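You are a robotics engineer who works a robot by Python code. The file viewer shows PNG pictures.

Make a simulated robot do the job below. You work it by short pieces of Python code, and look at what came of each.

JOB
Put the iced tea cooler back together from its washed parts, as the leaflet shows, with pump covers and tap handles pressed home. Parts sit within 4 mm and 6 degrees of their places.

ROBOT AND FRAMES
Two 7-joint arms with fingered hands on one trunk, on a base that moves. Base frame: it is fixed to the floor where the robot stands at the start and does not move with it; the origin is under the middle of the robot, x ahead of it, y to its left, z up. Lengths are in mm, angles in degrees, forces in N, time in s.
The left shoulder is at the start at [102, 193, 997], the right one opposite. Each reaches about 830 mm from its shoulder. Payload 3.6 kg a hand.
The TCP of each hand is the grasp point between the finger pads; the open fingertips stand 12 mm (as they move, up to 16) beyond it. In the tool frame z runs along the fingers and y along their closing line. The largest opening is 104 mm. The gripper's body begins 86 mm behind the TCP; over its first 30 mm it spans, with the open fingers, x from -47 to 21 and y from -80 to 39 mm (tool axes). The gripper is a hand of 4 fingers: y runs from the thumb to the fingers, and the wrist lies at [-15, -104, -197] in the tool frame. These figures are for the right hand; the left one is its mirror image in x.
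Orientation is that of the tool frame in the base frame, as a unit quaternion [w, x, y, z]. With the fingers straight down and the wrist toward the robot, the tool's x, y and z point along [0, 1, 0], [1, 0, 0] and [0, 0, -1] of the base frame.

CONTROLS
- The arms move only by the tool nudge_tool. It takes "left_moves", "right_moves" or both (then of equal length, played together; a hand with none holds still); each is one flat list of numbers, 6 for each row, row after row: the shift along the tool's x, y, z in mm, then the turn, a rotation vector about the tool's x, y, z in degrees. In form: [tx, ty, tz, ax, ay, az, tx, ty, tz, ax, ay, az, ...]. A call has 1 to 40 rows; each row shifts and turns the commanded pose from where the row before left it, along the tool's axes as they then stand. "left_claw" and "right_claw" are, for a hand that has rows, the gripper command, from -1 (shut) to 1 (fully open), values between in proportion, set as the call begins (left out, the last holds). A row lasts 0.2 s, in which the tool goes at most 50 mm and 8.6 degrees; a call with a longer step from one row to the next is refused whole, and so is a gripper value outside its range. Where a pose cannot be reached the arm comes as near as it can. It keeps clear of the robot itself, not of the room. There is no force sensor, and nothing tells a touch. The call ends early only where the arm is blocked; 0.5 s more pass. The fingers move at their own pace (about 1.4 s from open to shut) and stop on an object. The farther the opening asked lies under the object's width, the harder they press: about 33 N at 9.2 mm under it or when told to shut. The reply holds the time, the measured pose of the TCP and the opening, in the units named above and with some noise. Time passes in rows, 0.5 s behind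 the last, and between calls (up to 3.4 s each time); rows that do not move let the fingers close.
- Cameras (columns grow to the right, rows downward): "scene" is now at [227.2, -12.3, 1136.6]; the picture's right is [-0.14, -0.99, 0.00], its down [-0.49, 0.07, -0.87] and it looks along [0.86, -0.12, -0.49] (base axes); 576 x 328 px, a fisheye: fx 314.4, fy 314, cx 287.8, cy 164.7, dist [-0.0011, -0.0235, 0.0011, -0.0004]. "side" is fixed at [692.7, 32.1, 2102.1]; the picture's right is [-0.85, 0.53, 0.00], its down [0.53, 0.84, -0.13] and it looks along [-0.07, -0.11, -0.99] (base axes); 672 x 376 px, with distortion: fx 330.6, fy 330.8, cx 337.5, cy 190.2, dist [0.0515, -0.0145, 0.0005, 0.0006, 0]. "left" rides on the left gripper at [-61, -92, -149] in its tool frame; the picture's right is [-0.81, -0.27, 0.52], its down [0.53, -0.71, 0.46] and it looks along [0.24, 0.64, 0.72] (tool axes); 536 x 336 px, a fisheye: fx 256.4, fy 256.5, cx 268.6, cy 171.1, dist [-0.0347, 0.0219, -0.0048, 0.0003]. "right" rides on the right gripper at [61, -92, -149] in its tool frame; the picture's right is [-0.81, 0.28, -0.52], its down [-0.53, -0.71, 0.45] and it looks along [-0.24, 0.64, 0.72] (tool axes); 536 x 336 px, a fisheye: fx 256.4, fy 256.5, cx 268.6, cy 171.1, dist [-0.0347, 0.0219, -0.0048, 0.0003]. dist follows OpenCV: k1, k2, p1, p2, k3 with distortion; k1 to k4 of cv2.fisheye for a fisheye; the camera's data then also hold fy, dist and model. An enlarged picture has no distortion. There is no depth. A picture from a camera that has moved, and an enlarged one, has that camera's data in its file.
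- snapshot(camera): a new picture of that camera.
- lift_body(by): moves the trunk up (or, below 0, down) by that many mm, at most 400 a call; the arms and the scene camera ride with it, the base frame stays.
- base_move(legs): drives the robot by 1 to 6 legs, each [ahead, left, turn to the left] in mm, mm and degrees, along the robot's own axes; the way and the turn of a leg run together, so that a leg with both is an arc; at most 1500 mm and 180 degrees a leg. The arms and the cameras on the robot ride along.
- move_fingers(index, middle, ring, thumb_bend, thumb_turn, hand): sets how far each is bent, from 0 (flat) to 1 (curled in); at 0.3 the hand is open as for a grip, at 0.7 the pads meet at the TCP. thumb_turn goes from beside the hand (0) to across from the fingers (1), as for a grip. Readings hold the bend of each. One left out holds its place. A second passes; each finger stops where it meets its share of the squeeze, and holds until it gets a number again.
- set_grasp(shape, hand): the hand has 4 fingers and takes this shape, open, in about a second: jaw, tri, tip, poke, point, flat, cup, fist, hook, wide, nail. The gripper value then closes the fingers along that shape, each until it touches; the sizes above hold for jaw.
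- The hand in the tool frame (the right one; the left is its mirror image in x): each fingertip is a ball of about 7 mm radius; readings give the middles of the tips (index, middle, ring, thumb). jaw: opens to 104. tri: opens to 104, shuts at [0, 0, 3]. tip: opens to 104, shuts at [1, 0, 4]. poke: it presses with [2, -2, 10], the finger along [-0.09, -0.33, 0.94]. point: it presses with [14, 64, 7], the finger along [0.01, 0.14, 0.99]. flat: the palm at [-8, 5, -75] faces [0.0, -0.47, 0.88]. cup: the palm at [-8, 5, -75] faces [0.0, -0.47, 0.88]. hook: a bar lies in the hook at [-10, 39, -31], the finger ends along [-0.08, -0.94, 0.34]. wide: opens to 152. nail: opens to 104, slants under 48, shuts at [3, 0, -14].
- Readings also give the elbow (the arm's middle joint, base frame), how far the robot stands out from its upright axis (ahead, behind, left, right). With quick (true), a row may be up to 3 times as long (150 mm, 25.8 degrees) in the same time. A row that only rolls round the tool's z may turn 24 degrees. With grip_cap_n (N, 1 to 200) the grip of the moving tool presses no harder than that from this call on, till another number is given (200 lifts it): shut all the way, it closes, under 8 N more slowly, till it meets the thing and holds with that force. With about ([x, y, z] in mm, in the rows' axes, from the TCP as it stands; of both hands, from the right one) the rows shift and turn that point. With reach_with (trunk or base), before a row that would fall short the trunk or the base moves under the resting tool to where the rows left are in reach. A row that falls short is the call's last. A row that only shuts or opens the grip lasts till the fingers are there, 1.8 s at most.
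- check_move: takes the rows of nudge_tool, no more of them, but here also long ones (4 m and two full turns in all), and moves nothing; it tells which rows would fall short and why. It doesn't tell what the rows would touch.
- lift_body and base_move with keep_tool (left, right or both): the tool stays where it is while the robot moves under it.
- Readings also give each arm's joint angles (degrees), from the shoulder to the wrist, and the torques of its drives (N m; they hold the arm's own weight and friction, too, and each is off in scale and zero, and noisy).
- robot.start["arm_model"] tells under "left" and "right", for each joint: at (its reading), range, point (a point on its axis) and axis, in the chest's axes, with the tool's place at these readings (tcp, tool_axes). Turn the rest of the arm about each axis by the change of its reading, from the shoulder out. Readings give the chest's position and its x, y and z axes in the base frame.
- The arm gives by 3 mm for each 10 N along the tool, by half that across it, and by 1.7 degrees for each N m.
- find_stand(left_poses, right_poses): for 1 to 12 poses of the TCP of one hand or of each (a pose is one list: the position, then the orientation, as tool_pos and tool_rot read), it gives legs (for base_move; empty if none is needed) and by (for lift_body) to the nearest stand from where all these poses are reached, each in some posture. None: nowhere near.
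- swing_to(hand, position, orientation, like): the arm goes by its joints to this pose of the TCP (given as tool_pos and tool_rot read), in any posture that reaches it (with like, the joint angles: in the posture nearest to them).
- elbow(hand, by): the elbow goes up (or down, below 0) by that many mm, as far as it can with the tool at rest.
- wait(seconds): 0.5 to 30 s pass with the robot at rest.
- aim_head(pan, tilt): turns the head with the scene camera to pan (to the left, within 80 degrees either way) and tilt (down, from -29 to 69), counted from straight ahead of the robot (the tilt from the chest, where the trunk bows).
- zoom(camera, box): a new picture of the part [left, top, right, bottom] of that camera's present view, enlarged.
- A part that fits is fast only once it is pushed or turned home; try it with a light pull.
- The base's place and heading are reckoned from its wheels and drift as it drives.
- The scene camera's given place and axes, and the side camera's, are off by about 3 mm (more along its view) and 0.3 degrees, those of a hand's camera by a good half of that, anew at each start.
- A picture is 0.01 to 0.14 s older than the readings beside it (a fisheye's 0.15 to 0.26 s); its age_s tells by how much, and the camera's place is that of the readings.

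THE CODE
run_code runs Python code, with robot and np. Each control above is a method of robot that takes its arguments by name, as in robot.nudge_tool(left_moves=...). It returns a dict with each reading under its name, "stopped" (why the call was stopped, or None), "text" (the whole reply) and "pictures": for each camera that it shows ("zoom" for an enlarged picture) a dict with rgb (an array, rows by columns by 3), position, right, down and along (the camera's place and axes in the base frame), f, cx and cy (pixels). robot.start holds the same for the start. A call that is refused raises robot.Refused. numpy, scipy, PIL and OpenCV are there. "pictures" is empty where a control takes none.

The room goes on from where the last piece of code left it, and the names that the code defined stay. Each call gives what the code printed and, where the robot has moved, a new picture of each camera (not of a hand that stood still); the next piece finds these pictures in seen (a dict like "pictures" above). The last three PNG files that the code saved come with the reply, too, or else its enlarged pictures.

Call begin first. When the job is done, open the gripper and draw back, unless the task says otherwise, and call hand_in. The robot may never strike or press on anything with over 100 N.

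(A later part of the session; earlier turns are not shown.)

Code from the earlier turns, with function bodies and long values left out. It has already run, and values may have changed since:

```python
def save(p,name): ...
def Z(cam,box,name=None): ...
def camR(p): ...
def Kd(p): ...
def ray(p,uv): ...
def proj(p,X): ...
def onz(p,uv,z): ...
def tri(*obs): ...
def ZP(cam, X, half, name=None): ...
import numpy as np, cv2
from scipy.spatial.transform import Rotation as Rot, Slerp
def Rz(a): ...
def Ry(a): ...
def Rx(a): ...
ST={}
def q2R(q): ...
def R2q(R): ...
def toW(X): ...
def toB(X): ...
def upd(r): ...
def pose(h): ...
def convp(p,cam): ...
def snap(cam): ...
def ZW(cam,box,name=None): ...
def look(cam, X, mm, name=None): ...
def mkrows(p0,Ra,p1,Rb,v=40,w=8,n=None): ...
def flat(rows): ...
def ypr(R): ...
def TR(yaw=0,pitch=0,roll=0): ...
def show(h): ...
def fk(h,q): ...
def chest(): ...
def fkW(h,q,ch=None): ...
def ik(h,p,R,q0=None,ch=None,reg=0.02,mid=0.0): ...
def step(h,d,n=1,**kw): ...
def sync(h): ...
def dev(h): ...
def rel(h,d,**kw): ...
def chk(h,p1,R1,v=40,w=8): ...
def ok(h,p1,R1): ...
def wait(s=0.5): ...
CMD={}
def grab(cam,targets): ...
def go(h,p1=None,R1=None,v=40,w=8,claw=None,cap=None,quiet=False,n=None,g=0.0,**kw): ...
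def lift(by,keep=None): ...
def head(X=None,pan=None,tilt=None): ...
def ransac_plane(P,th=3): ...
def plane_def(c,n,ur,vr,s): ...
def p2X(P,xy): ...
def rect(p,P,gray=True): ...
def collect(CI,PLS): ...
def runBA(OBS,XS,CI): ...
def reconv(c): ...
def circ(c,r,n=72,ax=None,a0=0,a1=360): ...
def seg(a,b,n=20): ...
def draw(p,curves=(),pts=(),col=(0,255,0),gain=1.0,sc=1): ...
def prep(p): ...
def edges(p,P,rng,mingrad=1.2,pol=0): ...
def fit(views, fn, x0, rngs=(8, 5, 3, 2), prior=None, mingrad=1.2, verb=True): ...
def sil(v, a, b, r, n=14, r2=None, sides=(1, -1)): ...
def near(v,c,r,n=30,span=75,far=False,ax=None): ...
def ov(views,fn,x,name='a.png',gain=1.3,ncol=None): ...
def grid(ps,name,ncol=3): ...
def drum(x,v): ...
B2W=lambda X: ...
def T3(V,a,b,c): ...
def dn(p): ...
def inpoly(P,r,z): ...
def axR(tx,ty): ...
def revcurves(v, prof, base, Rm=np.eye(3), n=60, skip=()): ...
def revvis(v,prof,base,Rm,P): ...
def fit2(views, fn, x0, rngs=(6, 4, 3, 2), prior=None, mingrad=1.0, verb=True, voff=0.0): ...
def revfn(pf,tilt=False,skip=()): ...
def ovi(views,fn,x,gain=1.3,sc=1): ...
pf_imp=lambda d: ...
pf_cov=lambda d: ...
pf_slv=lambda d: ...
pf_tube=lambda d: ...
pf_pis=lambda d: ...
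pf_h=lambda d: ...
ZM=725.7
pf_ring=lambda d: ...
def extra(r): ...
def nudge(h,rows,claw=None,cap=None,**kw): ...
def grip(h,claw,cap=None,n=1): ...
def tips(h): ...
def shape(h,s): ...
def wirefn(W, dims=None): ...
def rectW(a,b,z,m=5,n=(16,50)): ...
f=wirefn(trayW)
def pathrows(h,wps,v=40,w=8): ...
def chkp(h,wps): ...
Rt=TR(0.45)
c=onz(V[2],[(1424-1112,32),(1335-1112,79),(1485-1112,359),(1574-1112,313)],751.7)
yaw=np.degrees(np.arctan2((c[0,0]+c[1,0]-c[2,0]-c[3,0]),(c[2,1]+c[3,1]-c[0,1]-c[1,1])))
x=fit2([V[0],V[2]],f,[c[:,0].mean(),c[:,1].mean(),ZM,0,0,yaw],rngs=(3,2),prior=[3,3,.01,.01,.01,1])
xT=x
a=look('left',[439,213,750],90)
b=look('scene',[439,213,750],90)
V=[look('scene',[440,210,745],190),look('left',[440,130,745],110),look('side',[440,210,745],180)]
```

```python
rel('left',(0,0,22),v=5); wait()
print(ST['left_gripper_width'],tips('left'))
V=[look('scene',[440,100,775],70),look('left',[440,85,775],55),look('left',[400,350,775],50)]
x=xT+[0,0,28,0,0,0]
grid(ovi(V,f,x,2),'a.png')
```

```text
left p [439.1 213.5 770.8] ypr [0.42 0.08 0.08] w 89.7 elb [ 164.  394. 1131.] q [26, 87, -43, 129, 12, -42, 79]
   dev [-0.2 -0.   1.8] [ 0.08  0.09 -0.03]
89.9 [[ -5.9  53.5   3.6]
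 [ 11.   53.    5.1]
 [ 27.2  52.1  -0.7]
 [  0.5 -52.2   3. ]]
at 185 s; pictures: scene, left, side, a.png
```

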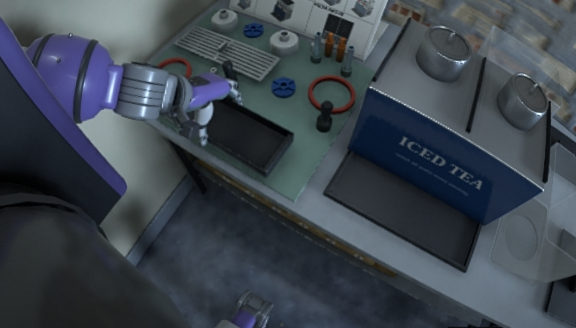

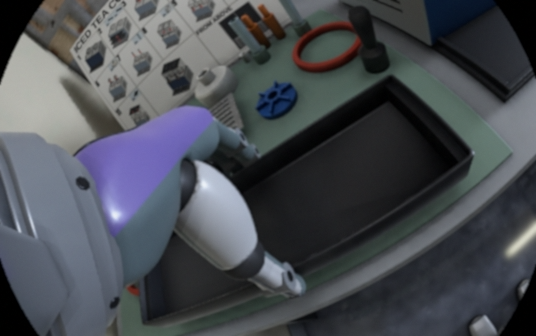

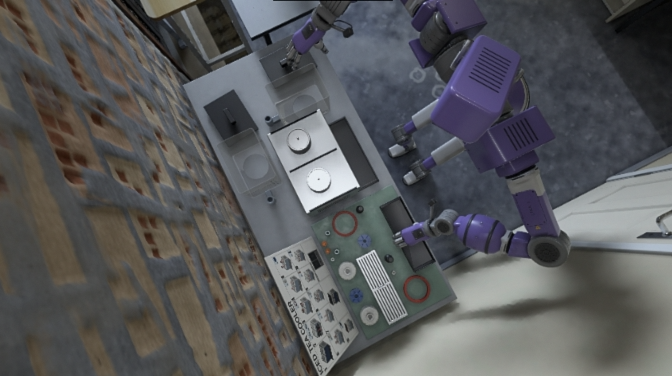

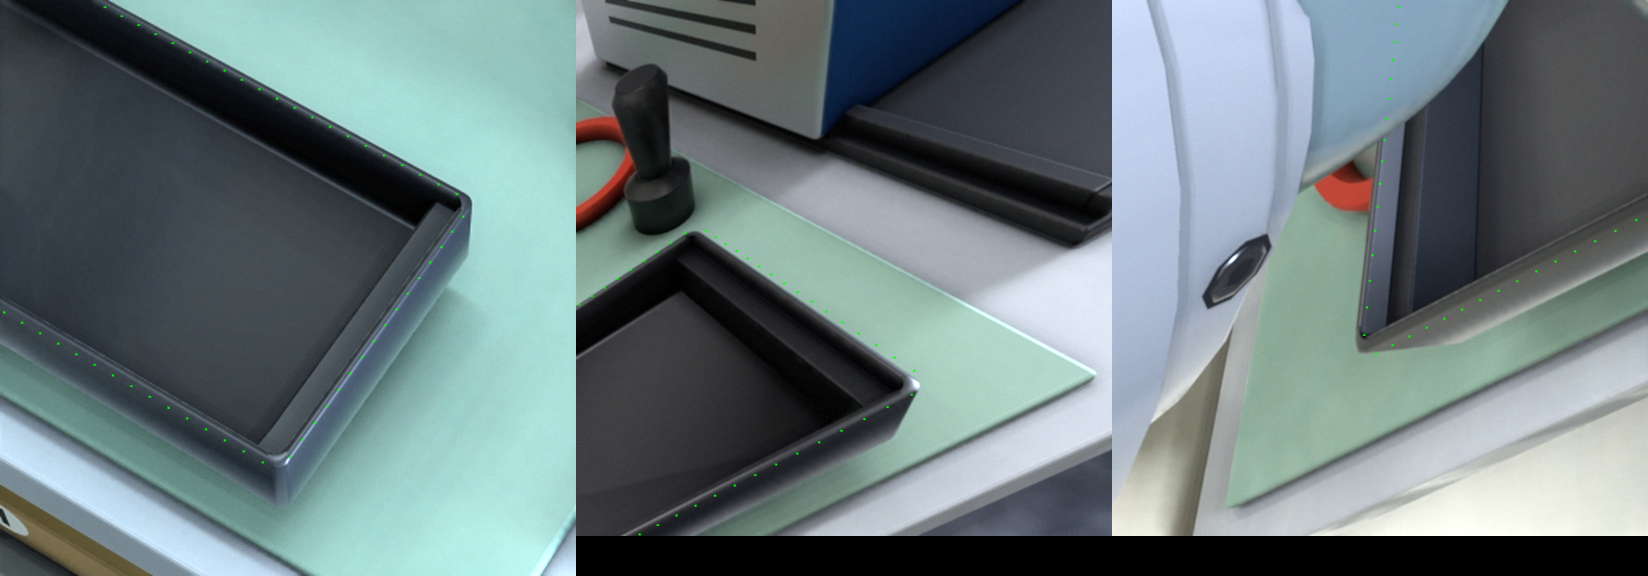

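```python
go('left',(445,100,772),Rt,v=25,quiet=True)
go('left',(455,-185,772),Rt,v=25)
go('left',(459,-185.2,758),Rt,v=8)
head([480,-180,740])
xe=np.r_[CMD['left'][0]+[-0.3,4.1,-15.3],0,0,.4]
V=[look('scene',[470,-45,750],60),look('scene',[470,-320,750],60),look('left',[470,-320,750],50),look('side',[470,-45,750],60),look('right',[470,-320,750],60),look('side',[470,-320,750],60)]
grid(ovi(V,f,xe,2),'a.png')
```

```text
left p [ 456.1 -185.1  769.6] ypr [0.34 0.08 0.08] w 89.9 elb [269.  91. 879.] q [49, 7, -67, 112, -12, -100, 65]
   dev [ 1.1 -0.1 -2.4] [ 0.08  0.09 -0.11]
left p [ 459.4 -184.6  756.4] ypr [ 0.34  0.16 -0.01] w 89.7 elb [271.  98. 880.] q [50, 7, -68, 110, -12, -97, 67]
   dev [ 0.4  0.6 -1.6] [-0.01  0.16 -0.11]
at 193 s; pictures: scene, left, side, a.png
```

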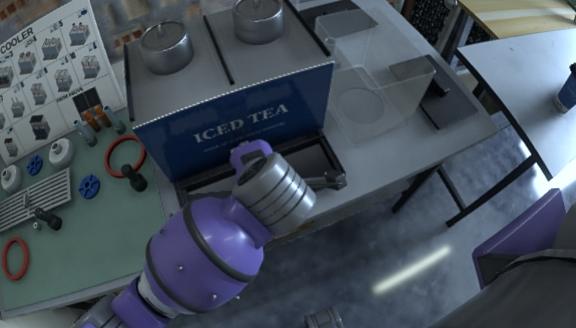

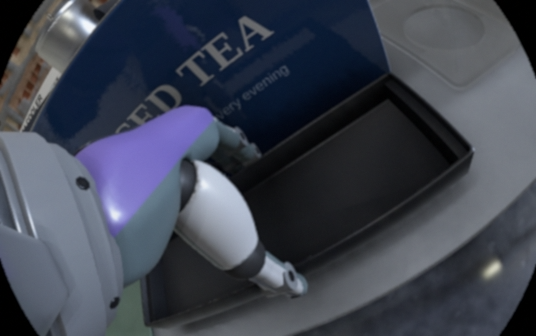

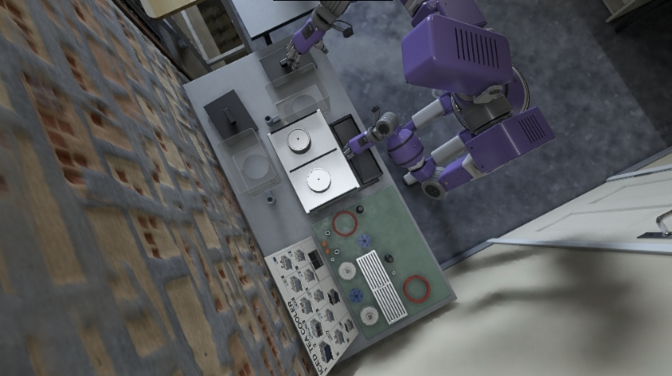

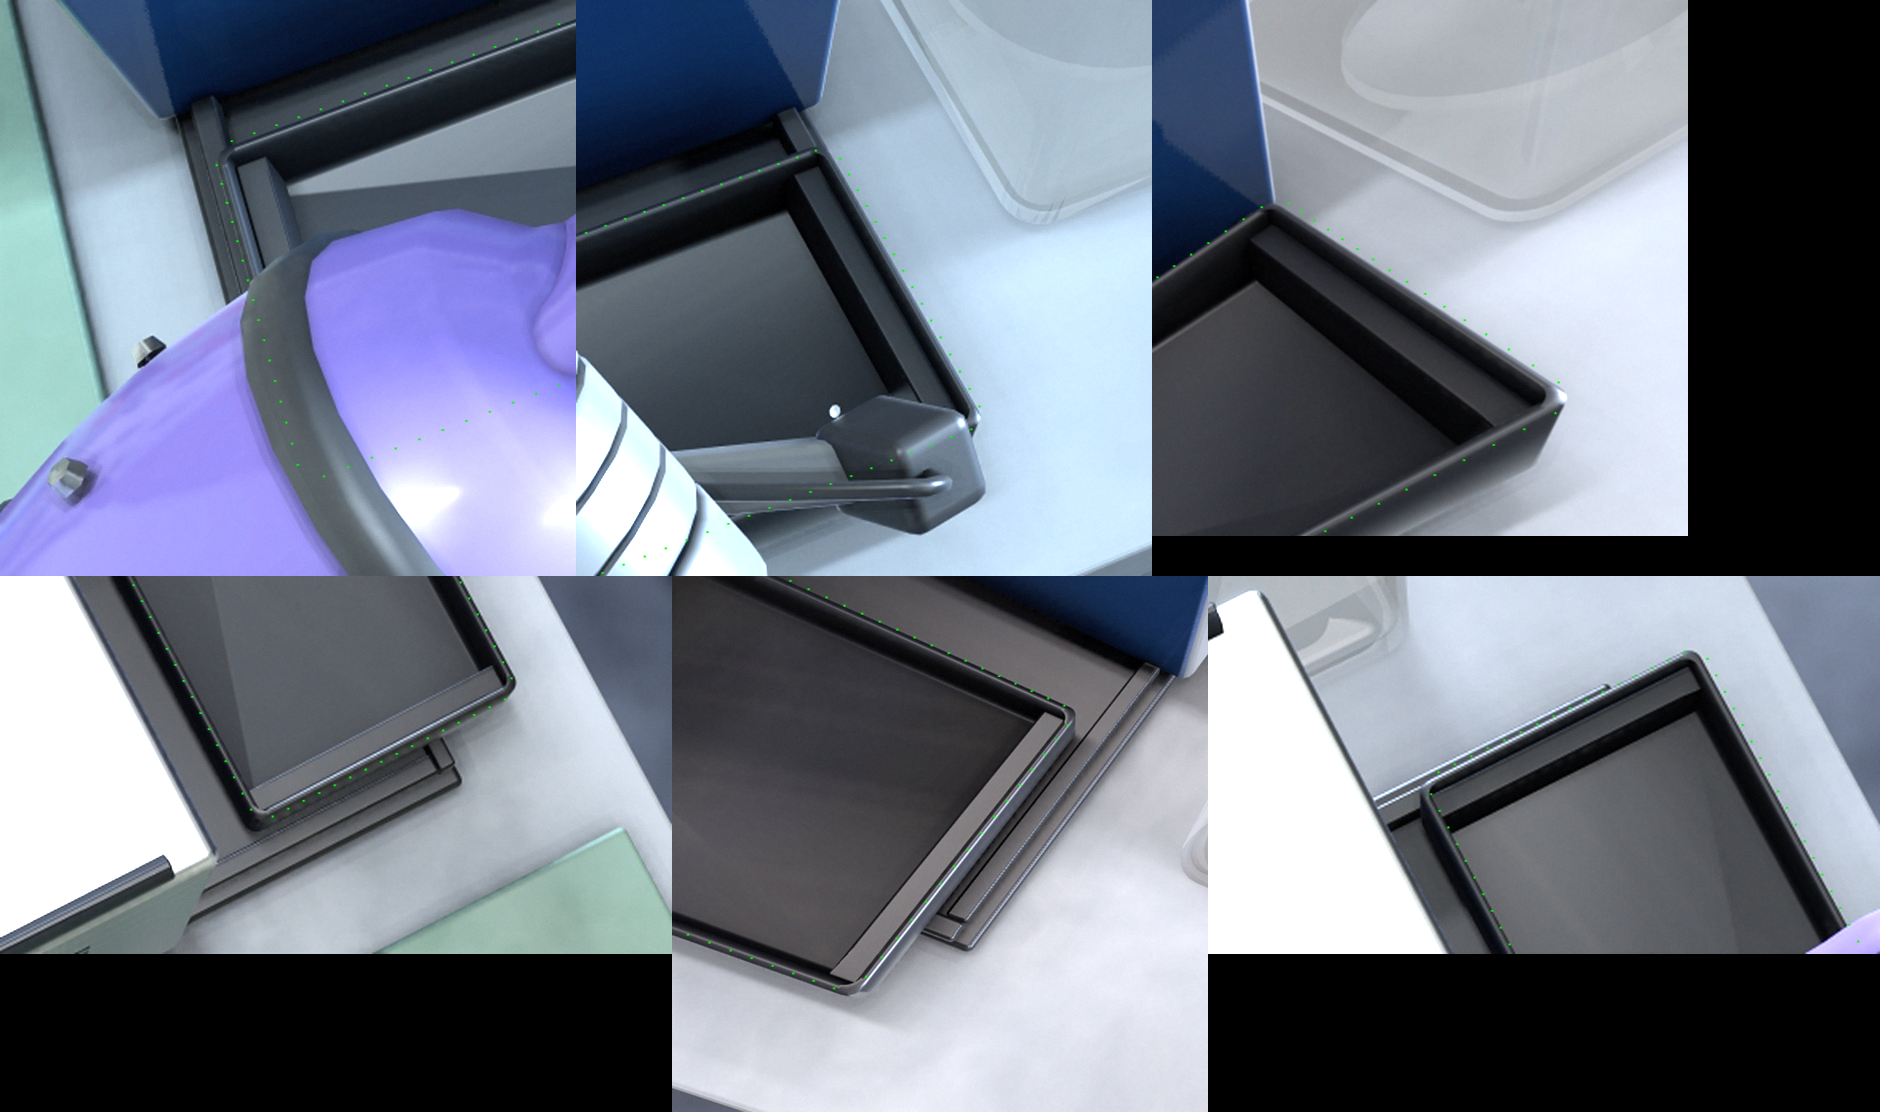

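```python
go('left',(457,-185.2,757),TR(.45,5,0),w=1.5)
go('left',(457,-185.2,752),v=1.5)
grip('left',1,n=3); print(tips('left'),dev('left'))
go('left',(457,-185.2,790),v=8)
go('left',(445,-185.2,800),TR(.45,0,0),v=20); wait()
V=[look('scene',[470,-45,750],60),look('scene',[470,-320,750],60),look('left',[470,-320,750],50),look('side',[470,-45,750],60),look('right',[470,-320,750],60),look('side',[470,-320,750],60)]
grid(ovi(V,f,np.array([455.5,-181.1,735.2,0,6,.45]),2),'a.png')
```

```text
left p [ 456.4 -186.9  757.7] ypr [ 0.49  5.03 -0.07] w 89.6 elb [275.  91. 883.] q [50, 6, -65, 109, -7, -99, 64]
   dev [-0.6 -1.7  0.7] [-0.07  0.02  0.05]
left p [ 456.1 -185.4  752. ] ypr [ 0.41  5.03 -0.08] w 89.7 elb [271.  91. 881.] q [50, 6, -65, 108, -7, -99, 64]
   dev [-0.9 -0.2 -0. ] [-0.08  0.03 -0.03]
[[ -6.5  59.2   2.1]
 [ 10.6  59.6   3.8]
 [ 28.3  59.1   0.9]
 [  0.7 -58.9   1. ]] (array([-0.93, -0.18, -0.  ]), array([ 0.01, -0.05, -0.04]))
left p [ 456.9 -185.3  790. ] ypr [ 0.41  5.03 -0.08] w 94.1 elb [285.  82. 886.] q [52, 4, -63, 113, -6, -105, 62]
   dev [-0.1 -0.1 -0. ] [-0.08  0.03 -0.03]
left p [ 446.9 -184.9  800.4] ypr [ 0.34  0.4  -0.1 ] w 94.1 elb [282.  89. 884.] q [51, 6, -68, 117, -11, -106, 65]
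   dev [1.9 0.3 0.4] [-0.1   0.4  -0.11]
at 204 s; pictures: scene, left, side, a.png
```

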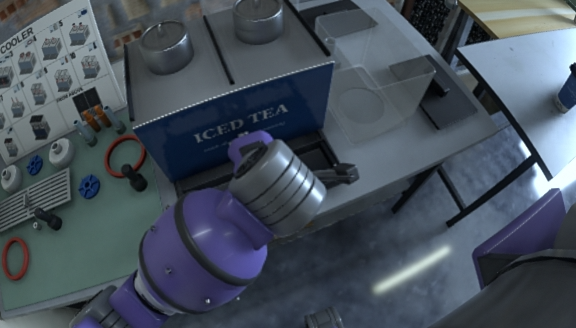

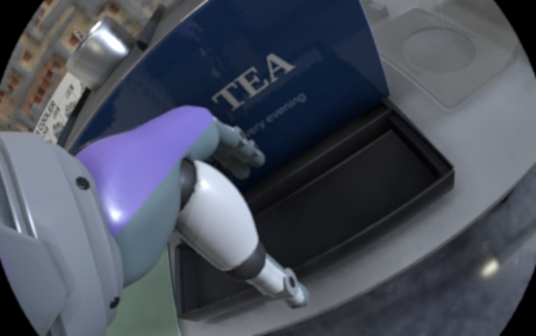

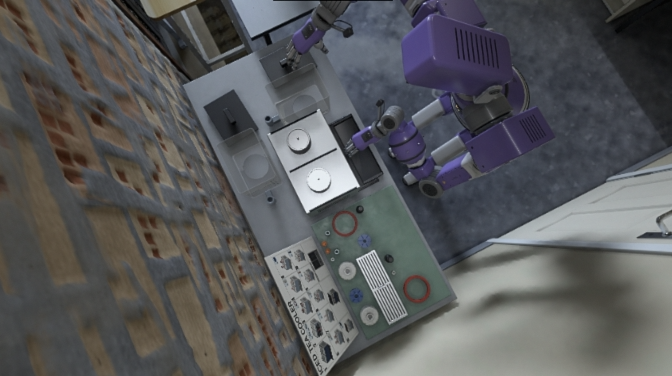

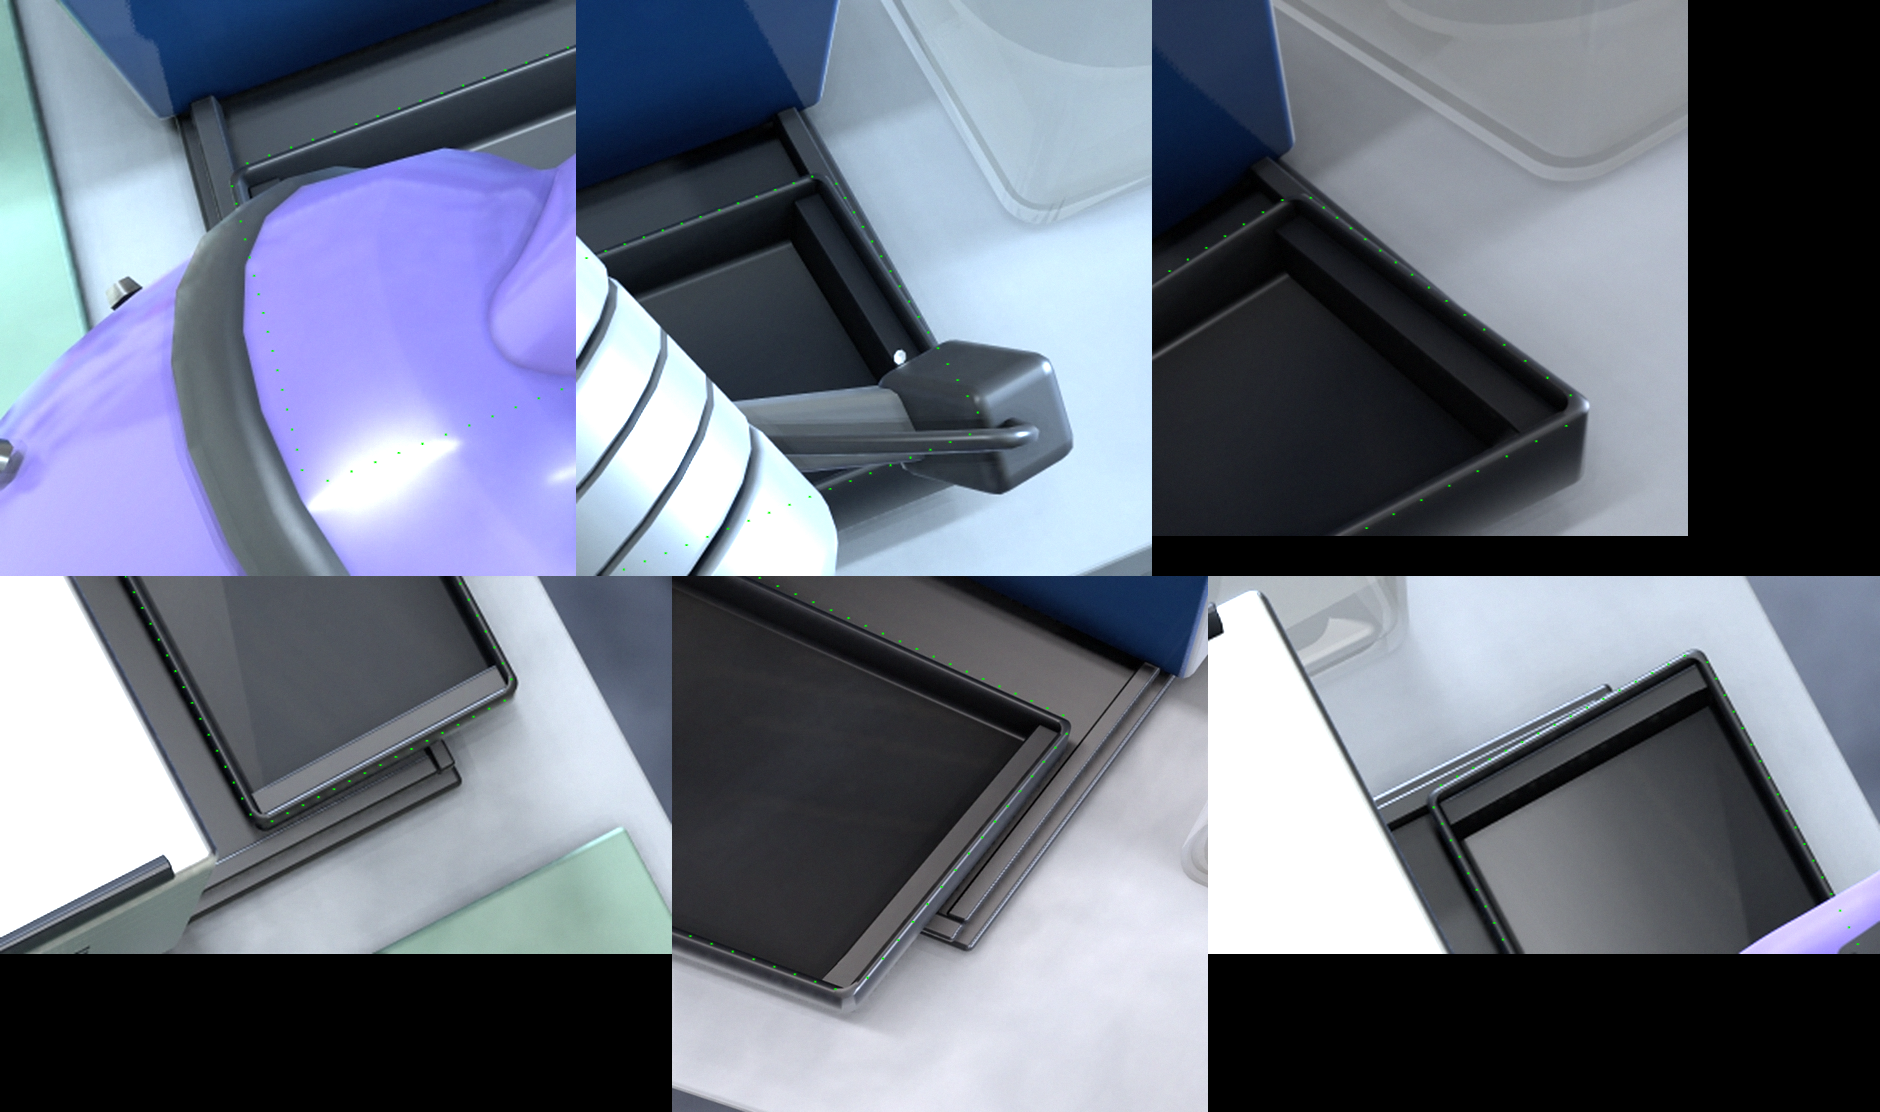

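```python
grip('left',-0.3); print(tips('left'))
go('left',(417,-181.3,790),v=20,g=.2)
go('left',(417,-181.3,754),v=8)
go('left',(455,-181.1,754),v=4); print(tips('left'))
go('left',(461,-181.1,754),v=1.5); print(tips('left')); wait()
V=[look('scene',[490,-45,750],60),look('scene',[490,-320,750],60),look('left',[490,-320,750],50),look('side',[490,-45,750],60),look('right',[490,-320,750],60),look('side',[490,-320,750],60)]
grid(ovi(V,f,np.array([490,-181.1,730,0,0,.45]),2),'a.png')
```

```text
[[ -5.9  25.4   3.9]
 [ 11.8  26.1   3.7]
 [ 26.7  26.3  -0.1]
 [ -0.8 -26.    3.2]]
left p [ 417.6 -182.1  790.6] ypr [ 0.34  0.4  -0.1 ] w 35.4 elb [262.  94. 876.] q [48, 7, -71, 120, -14, -107, 66]
   dev [ 0.6 -0.8  0.6] [-0.1   0.4  -0.11]
left p [ 416.  -181.8  755.2] ypr [ 0.34  0.4  -0.1 ] w 35.4 elb [253. 104. 870.] q [47, 9, -73, 116, -15, -101, 70]
   dev [-1.  -0.5  1.2] [-0.08  0.32 -0.09]
left p [ 454.  -181.8  754.3] ypr [ 0.42  0.4  -0.1 ] w 35.8 elb [271. 101. 877.] q [49, 8, -68, 111, -12, -98, 67]
   dev [-1.  -0.7  0.3] [-0.08  0.32 -0.01]
[[ -5.9  25.4   3.9]
 [ 10.6  25.6   3.7]
 [ 26.7  26.3  -0.1]
 [ -0.8 -26.    3.2]]
left p [ 460.1 -181.5  754.2] ypr [ 0.34  0.4  -0.1 ] w 35.8 elb [272. 100. 879.] q [50, 8, -68, 110, -11, -97, 67]
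   dev [-0.9 -0.5  0.2] [-0.08  0.32 -0.09]
[[ -5.9  25.4   3.9]
 [ 10.6  25.6   3.7]
 [ 26.7  26.3  -0.1]
 [ -0.8 -26.    3.2]]
at 215 s; pictures: scene, left, side, a.png
```

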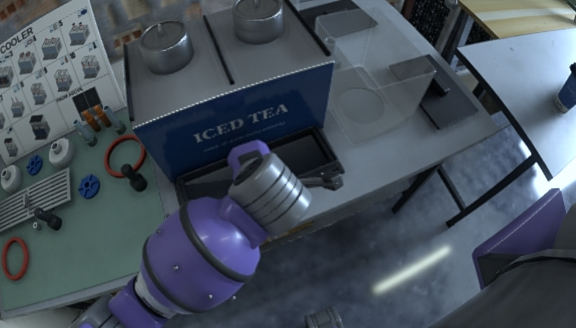

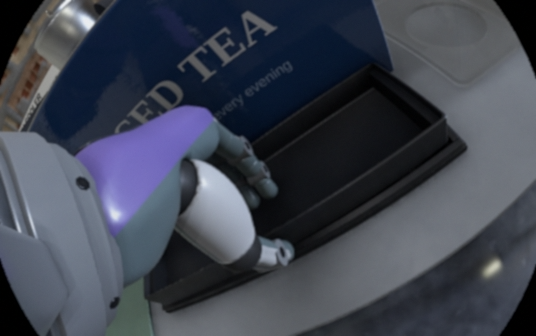

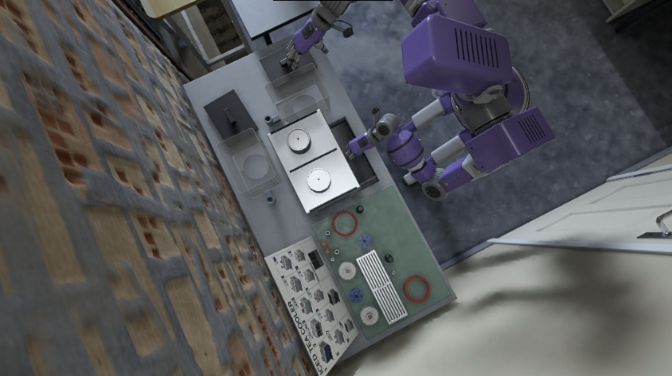

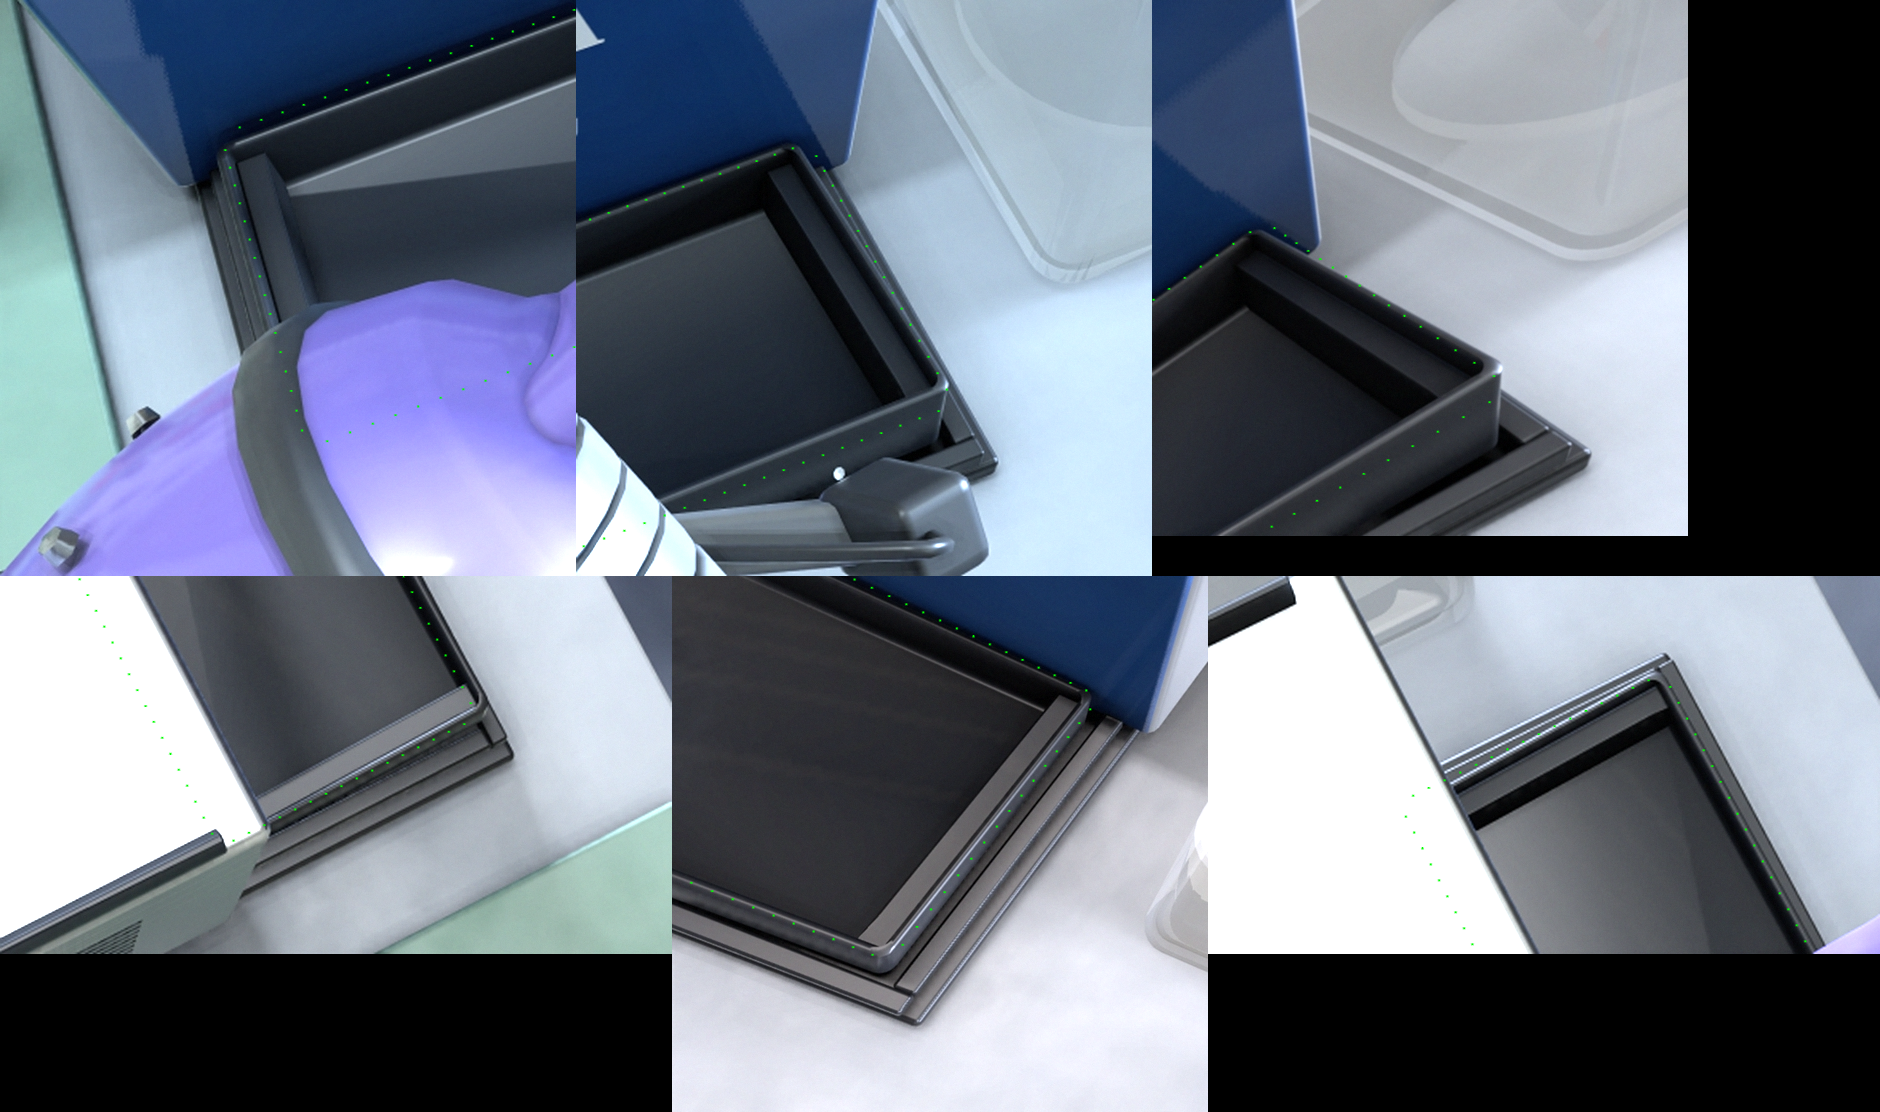

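```python
go('left',(453,-181,754),v=4,quiet=True)
go('left',(453,-90,754),v=20)
go('left',(462.5,-90,754),v=1.5); print(tips('left'))
go('left',(456,-90,754),v=3); wait()
V=[look('scene',[490,-45,750],60),look('scene',[490,-320,750],60),look('left',[490,-320,750],50),look('side',[490,-45,750],60),look('right',[490,-320,750],60),look('side',[490,-320,750],60)]
grid(ovi(V,f,np.array([490,-181.1,730,0,0,.45]),2),'a.png')
```

```text
left p [452.3 -90.  754.9] ypr [ 0.33  0.39 -0.26] w 35.7 elb [250. 191. 892.] q [46, 25, -64, 124, -6, -94, 66]
   dev [-0.7  0.   0.9] [-0.24  0.31 -0.09]
left p [462.8 -89.8 755.9] ypr [ 0.34  0.23 -0.25] w 35.4 elb [253. 187. 893.] q [47, 24, -63, 122, -6, -93, 66]
   dev [0.3 0.2 1.9] [-0.24  0.15 -0.09]
[[ -5.9  25.4   3.9]
 [ 10.6  25.6   3.7]
 [ 26.7  26.3  -0.1]
 [ -0.8 -26.    3.2]]
left p [455.7 -90.5 754.7] ypr [ 0.34  0.4  -0.1 ] w 35.3 elb [251. 188. 890.] q [46, 24, -64, 123, -6, -94, 66]
   dev [-0.3 -0.5  0.7] [-0.08  0.32 -0.09]
at 220 s; pictures: scene, left, side, a.png
```

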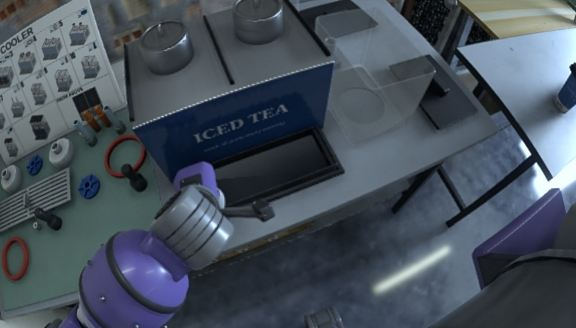

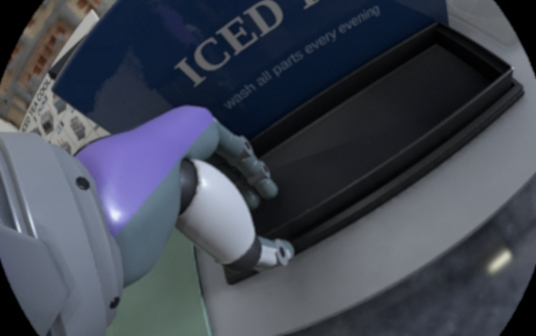

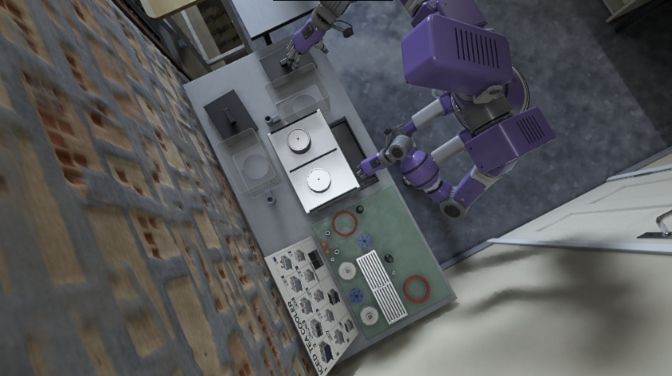

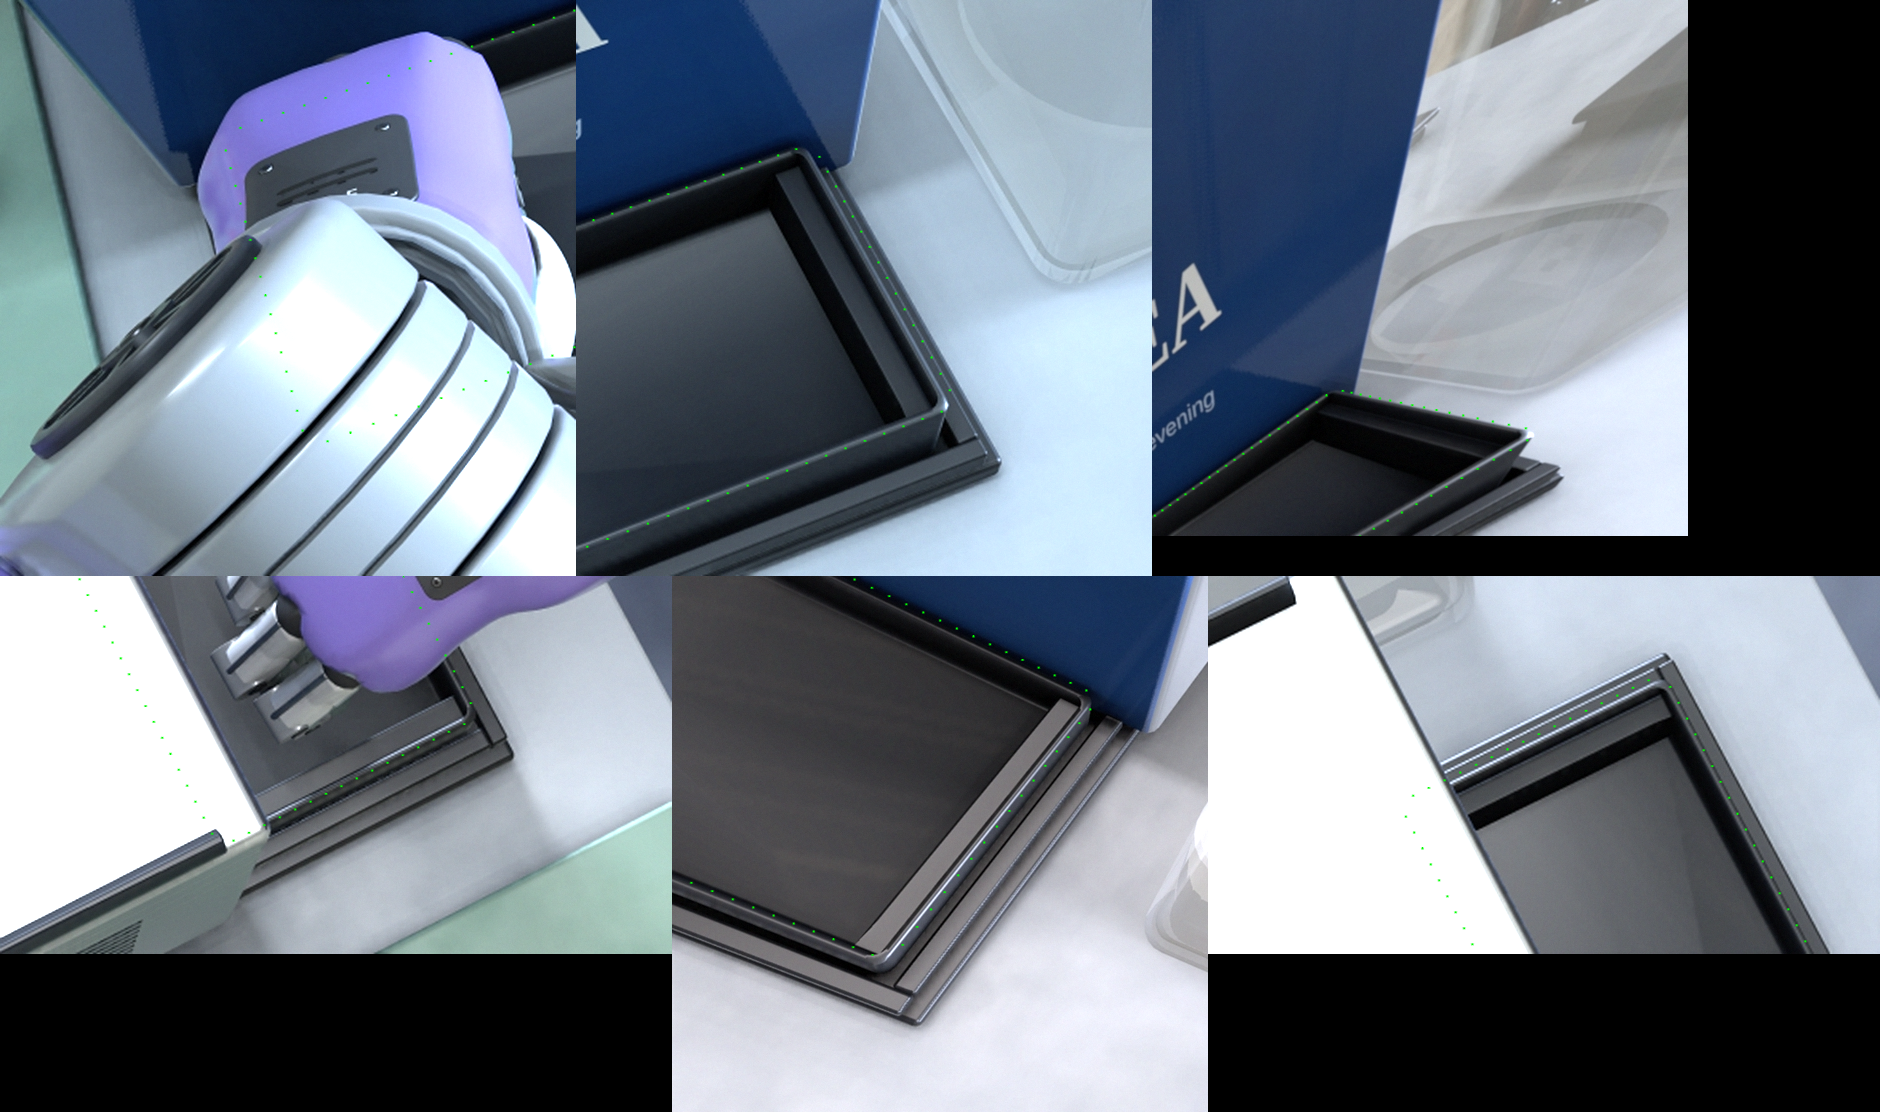

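```python
go('left',(456,-90,810),v=15,quiet=True)
go('left',(456,100,850),v=35,quiet=True)
go('left',(540,380,880),TR(0),v=35,g=.3)
head([600,300,740])
K=np.array([625,360,745.])
GV=[look('scene',K,40),look('left',K,40),look('side',K,40)]
GV2=[look('scene',K+[0,-130,-5],55),look('left',K+[0,-130,-5],55),look('side',K+[0,-130,-5],55)]
GV3=[look('scene',K+[0,130,-5],55),look('side',K+[0,130,-5],55)]
grid(GV,'a.png');grid(GV2,'b.png');grid(GV3,'c.png')
```

```text
left p [457.2  67.8 842.8] ypr [ 0.33  0.39 -0.26] w 35.3 elb [215. 332. 985.] q [42, 55, -40, 144, 20, -88, 62]
   dev [  1.2 -32.2  -7.2] [-0.24  0.31 -0.09]
left p [541.8 350.4 873.9] ypr [-0.23  0.17  0.15] w 35.3 elb [ 173.  394. 1183.] q [28, 94, -22, 104, 74, -32, 23]
   dev [  1.8 -29.6  -6.1] [ 0.15  0.17 -0.23]
at 228 s; pictures: scene, left, side, a.png, b.png, c.png
```

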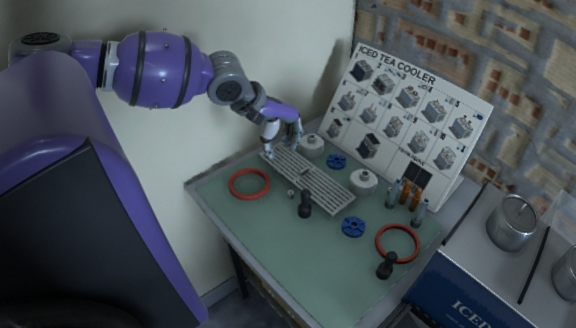

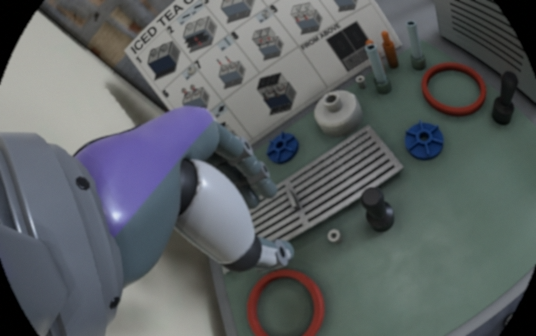

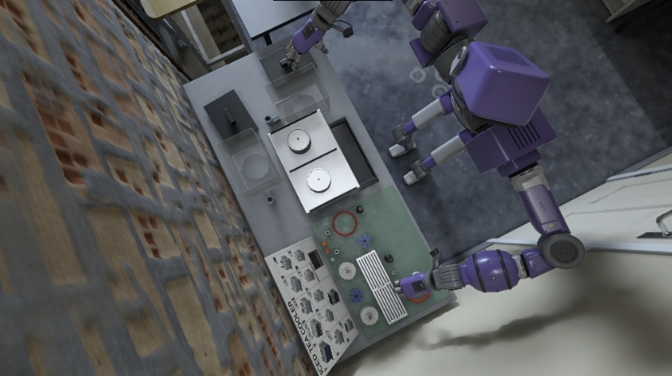

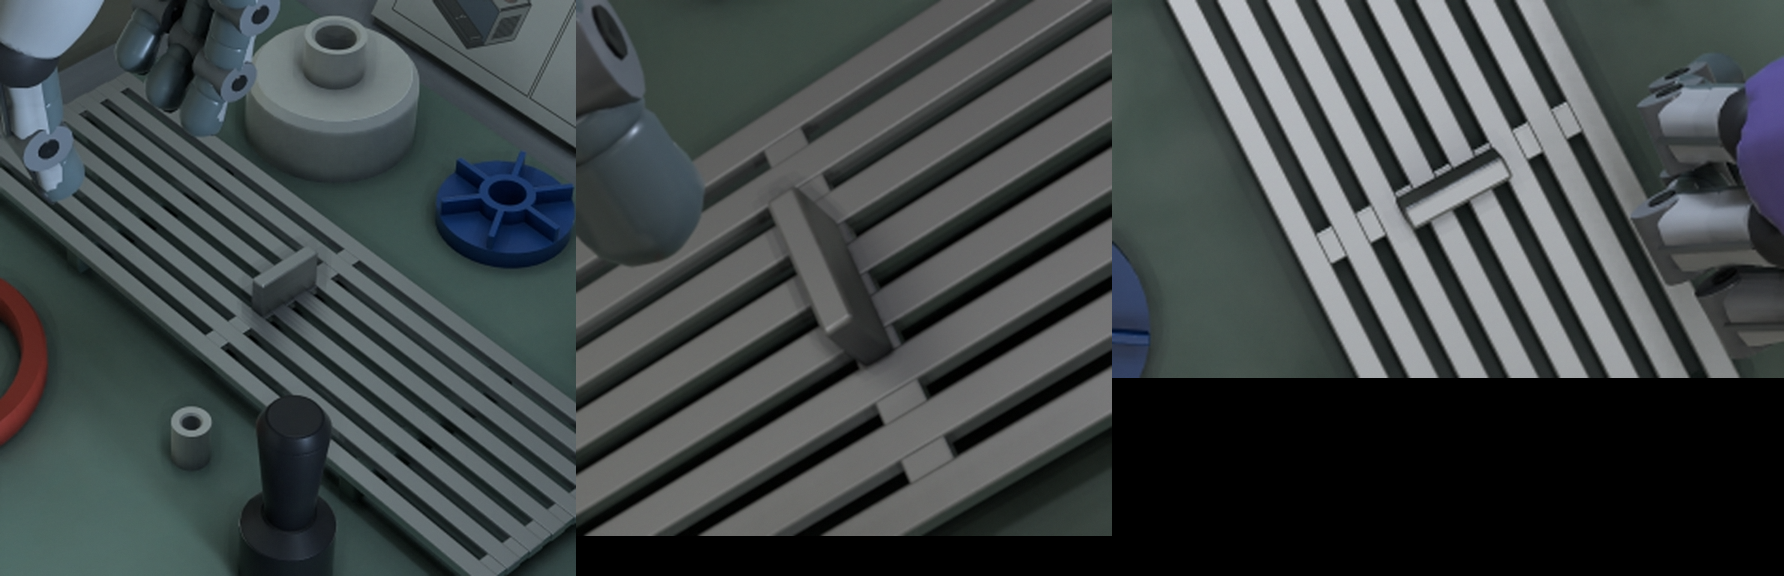

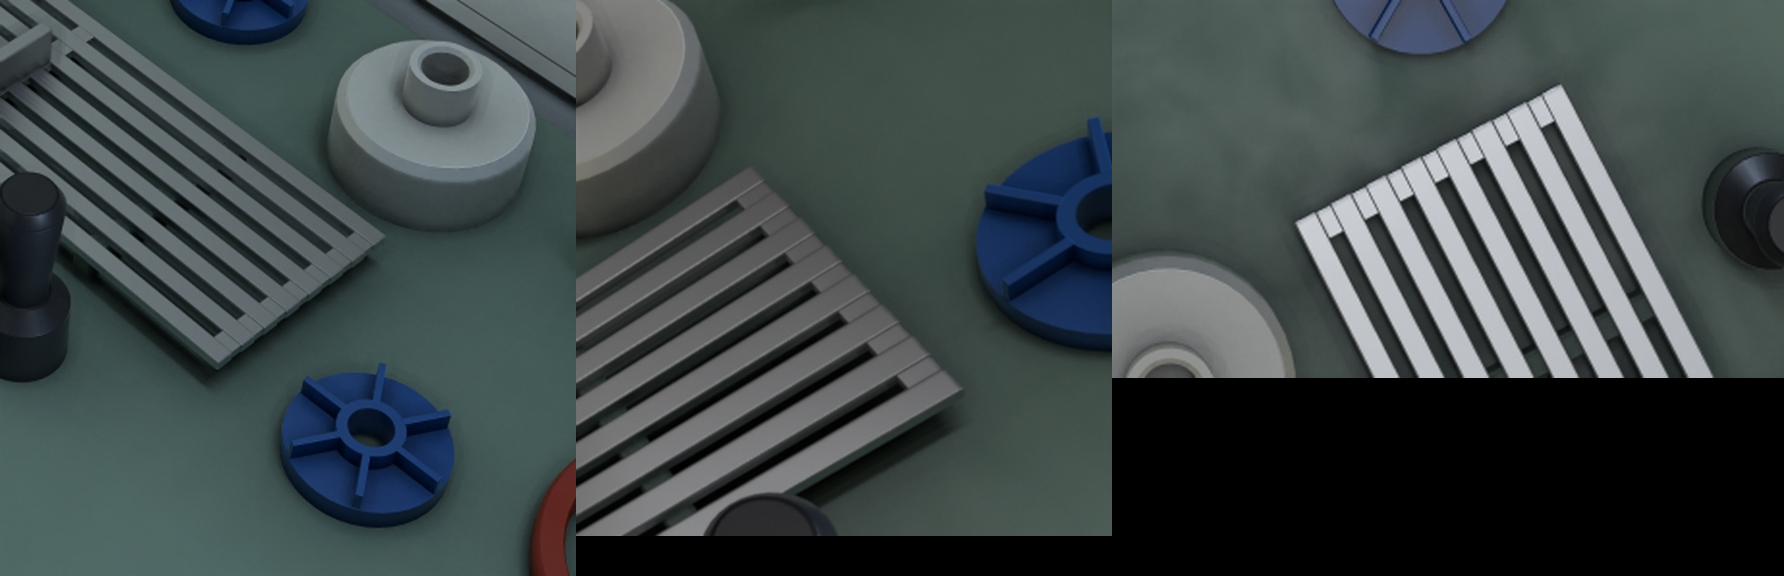

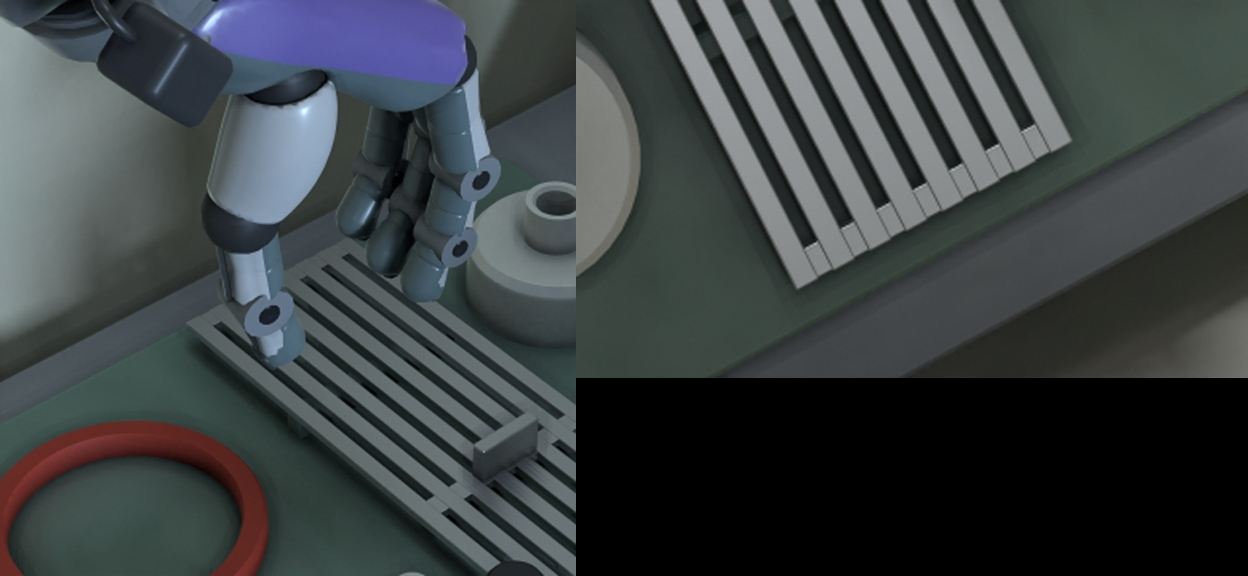

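```python
class Short(Exception): pass
def go(h,p1=None,R1=None,v=40,w=8,claw=None,cap=None,quiet=False,n=None,g=0.0,press=False,**kw):
    p0,Ra=CMD[h]
    if p1 is None: p1=p0
    if R1 is None: R1=Ra
    p1=np.array(p1,float)
    t=robot.check_move(**{h+'_moves':flat(mkrows(p0,Ra,p1,R1,45,8.4))})['text'].split('\n')[0]
    if 'every row is in reach' not in t: raise Short(t)
    r=nudge(h,mkrows(p0,Ra,p1,R1,v,w,n),claw,cap,**kw)
    e,ea=dev(h)
    if not quiet or np.linalg.norm(e)>3.5 or np.linalg.norm(ea)>1: show(h); print('   dev',e.round(1),ea.round(2))
    if r.get('stopped'): raise Short('stopped')
    if not press and (np.linalg.norm(e)>6 or np.linalg.norm(ea)>2.5): raise Short('off its aim; not resynced')
    if g: CMD[h]=(CMD[h][0]+g*e, Rot.from_rotvec(g*ea,degrees=True).as_matrix()@CMD[h][1])
    return r
sync('left')
print('corners',T3(GV2,(385,236),(752,168),(1296,222)),T3(GV2,(217,364),(964,390),(1560,85)),tri((GV3[0],(187,324)),(GV3[1],(1071-576,142))))
print(onz(GV3[1],[(1071-576,142),(797-576,289)],738))
print('tab',T3(GV,(253,282),(828,333),(1511,174)),T3(GV,(317,251),(797,189),(1404,213)),T3(GV,(309,246),(771,201),(1413,227)),T3(GV,(261,287),(851,319),(1503,160)))
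print('tabbase',tri((GV[0],(263,320)),(GV[1],(891-576,352))))
```

```text
corners (array([666.4, 221. , 739.2]), array([1.5, 1.4, 0.6])) (array([583.4, 220.2, 738.4]), array([1.1, 1.2, 0.3])) (array([581. , 498.9, 739.8]), array([0.4, 0.4]))
[[580.6  499.73 738.  ]
 [663.71 500.45 738.  ]]
tab (array([609.7, 362.5, 754.7]), array([1.1, 1.4, 0.6])) (array([637.3, 358.5, 755. ]), array([1.8, 1.8, 0.2])) (array([637.1, 362.6, 755.5]), array([1.5, 1.5, 0.5])) (array([609.9, 358.4, 754.8]), array([1.2, 1.3, 0.4]))
tabbase (array([613.8, 360.7, 733.4]), array([1.3, 1.3]))
at 228 s; pictures: none, as the robot has not moved
```

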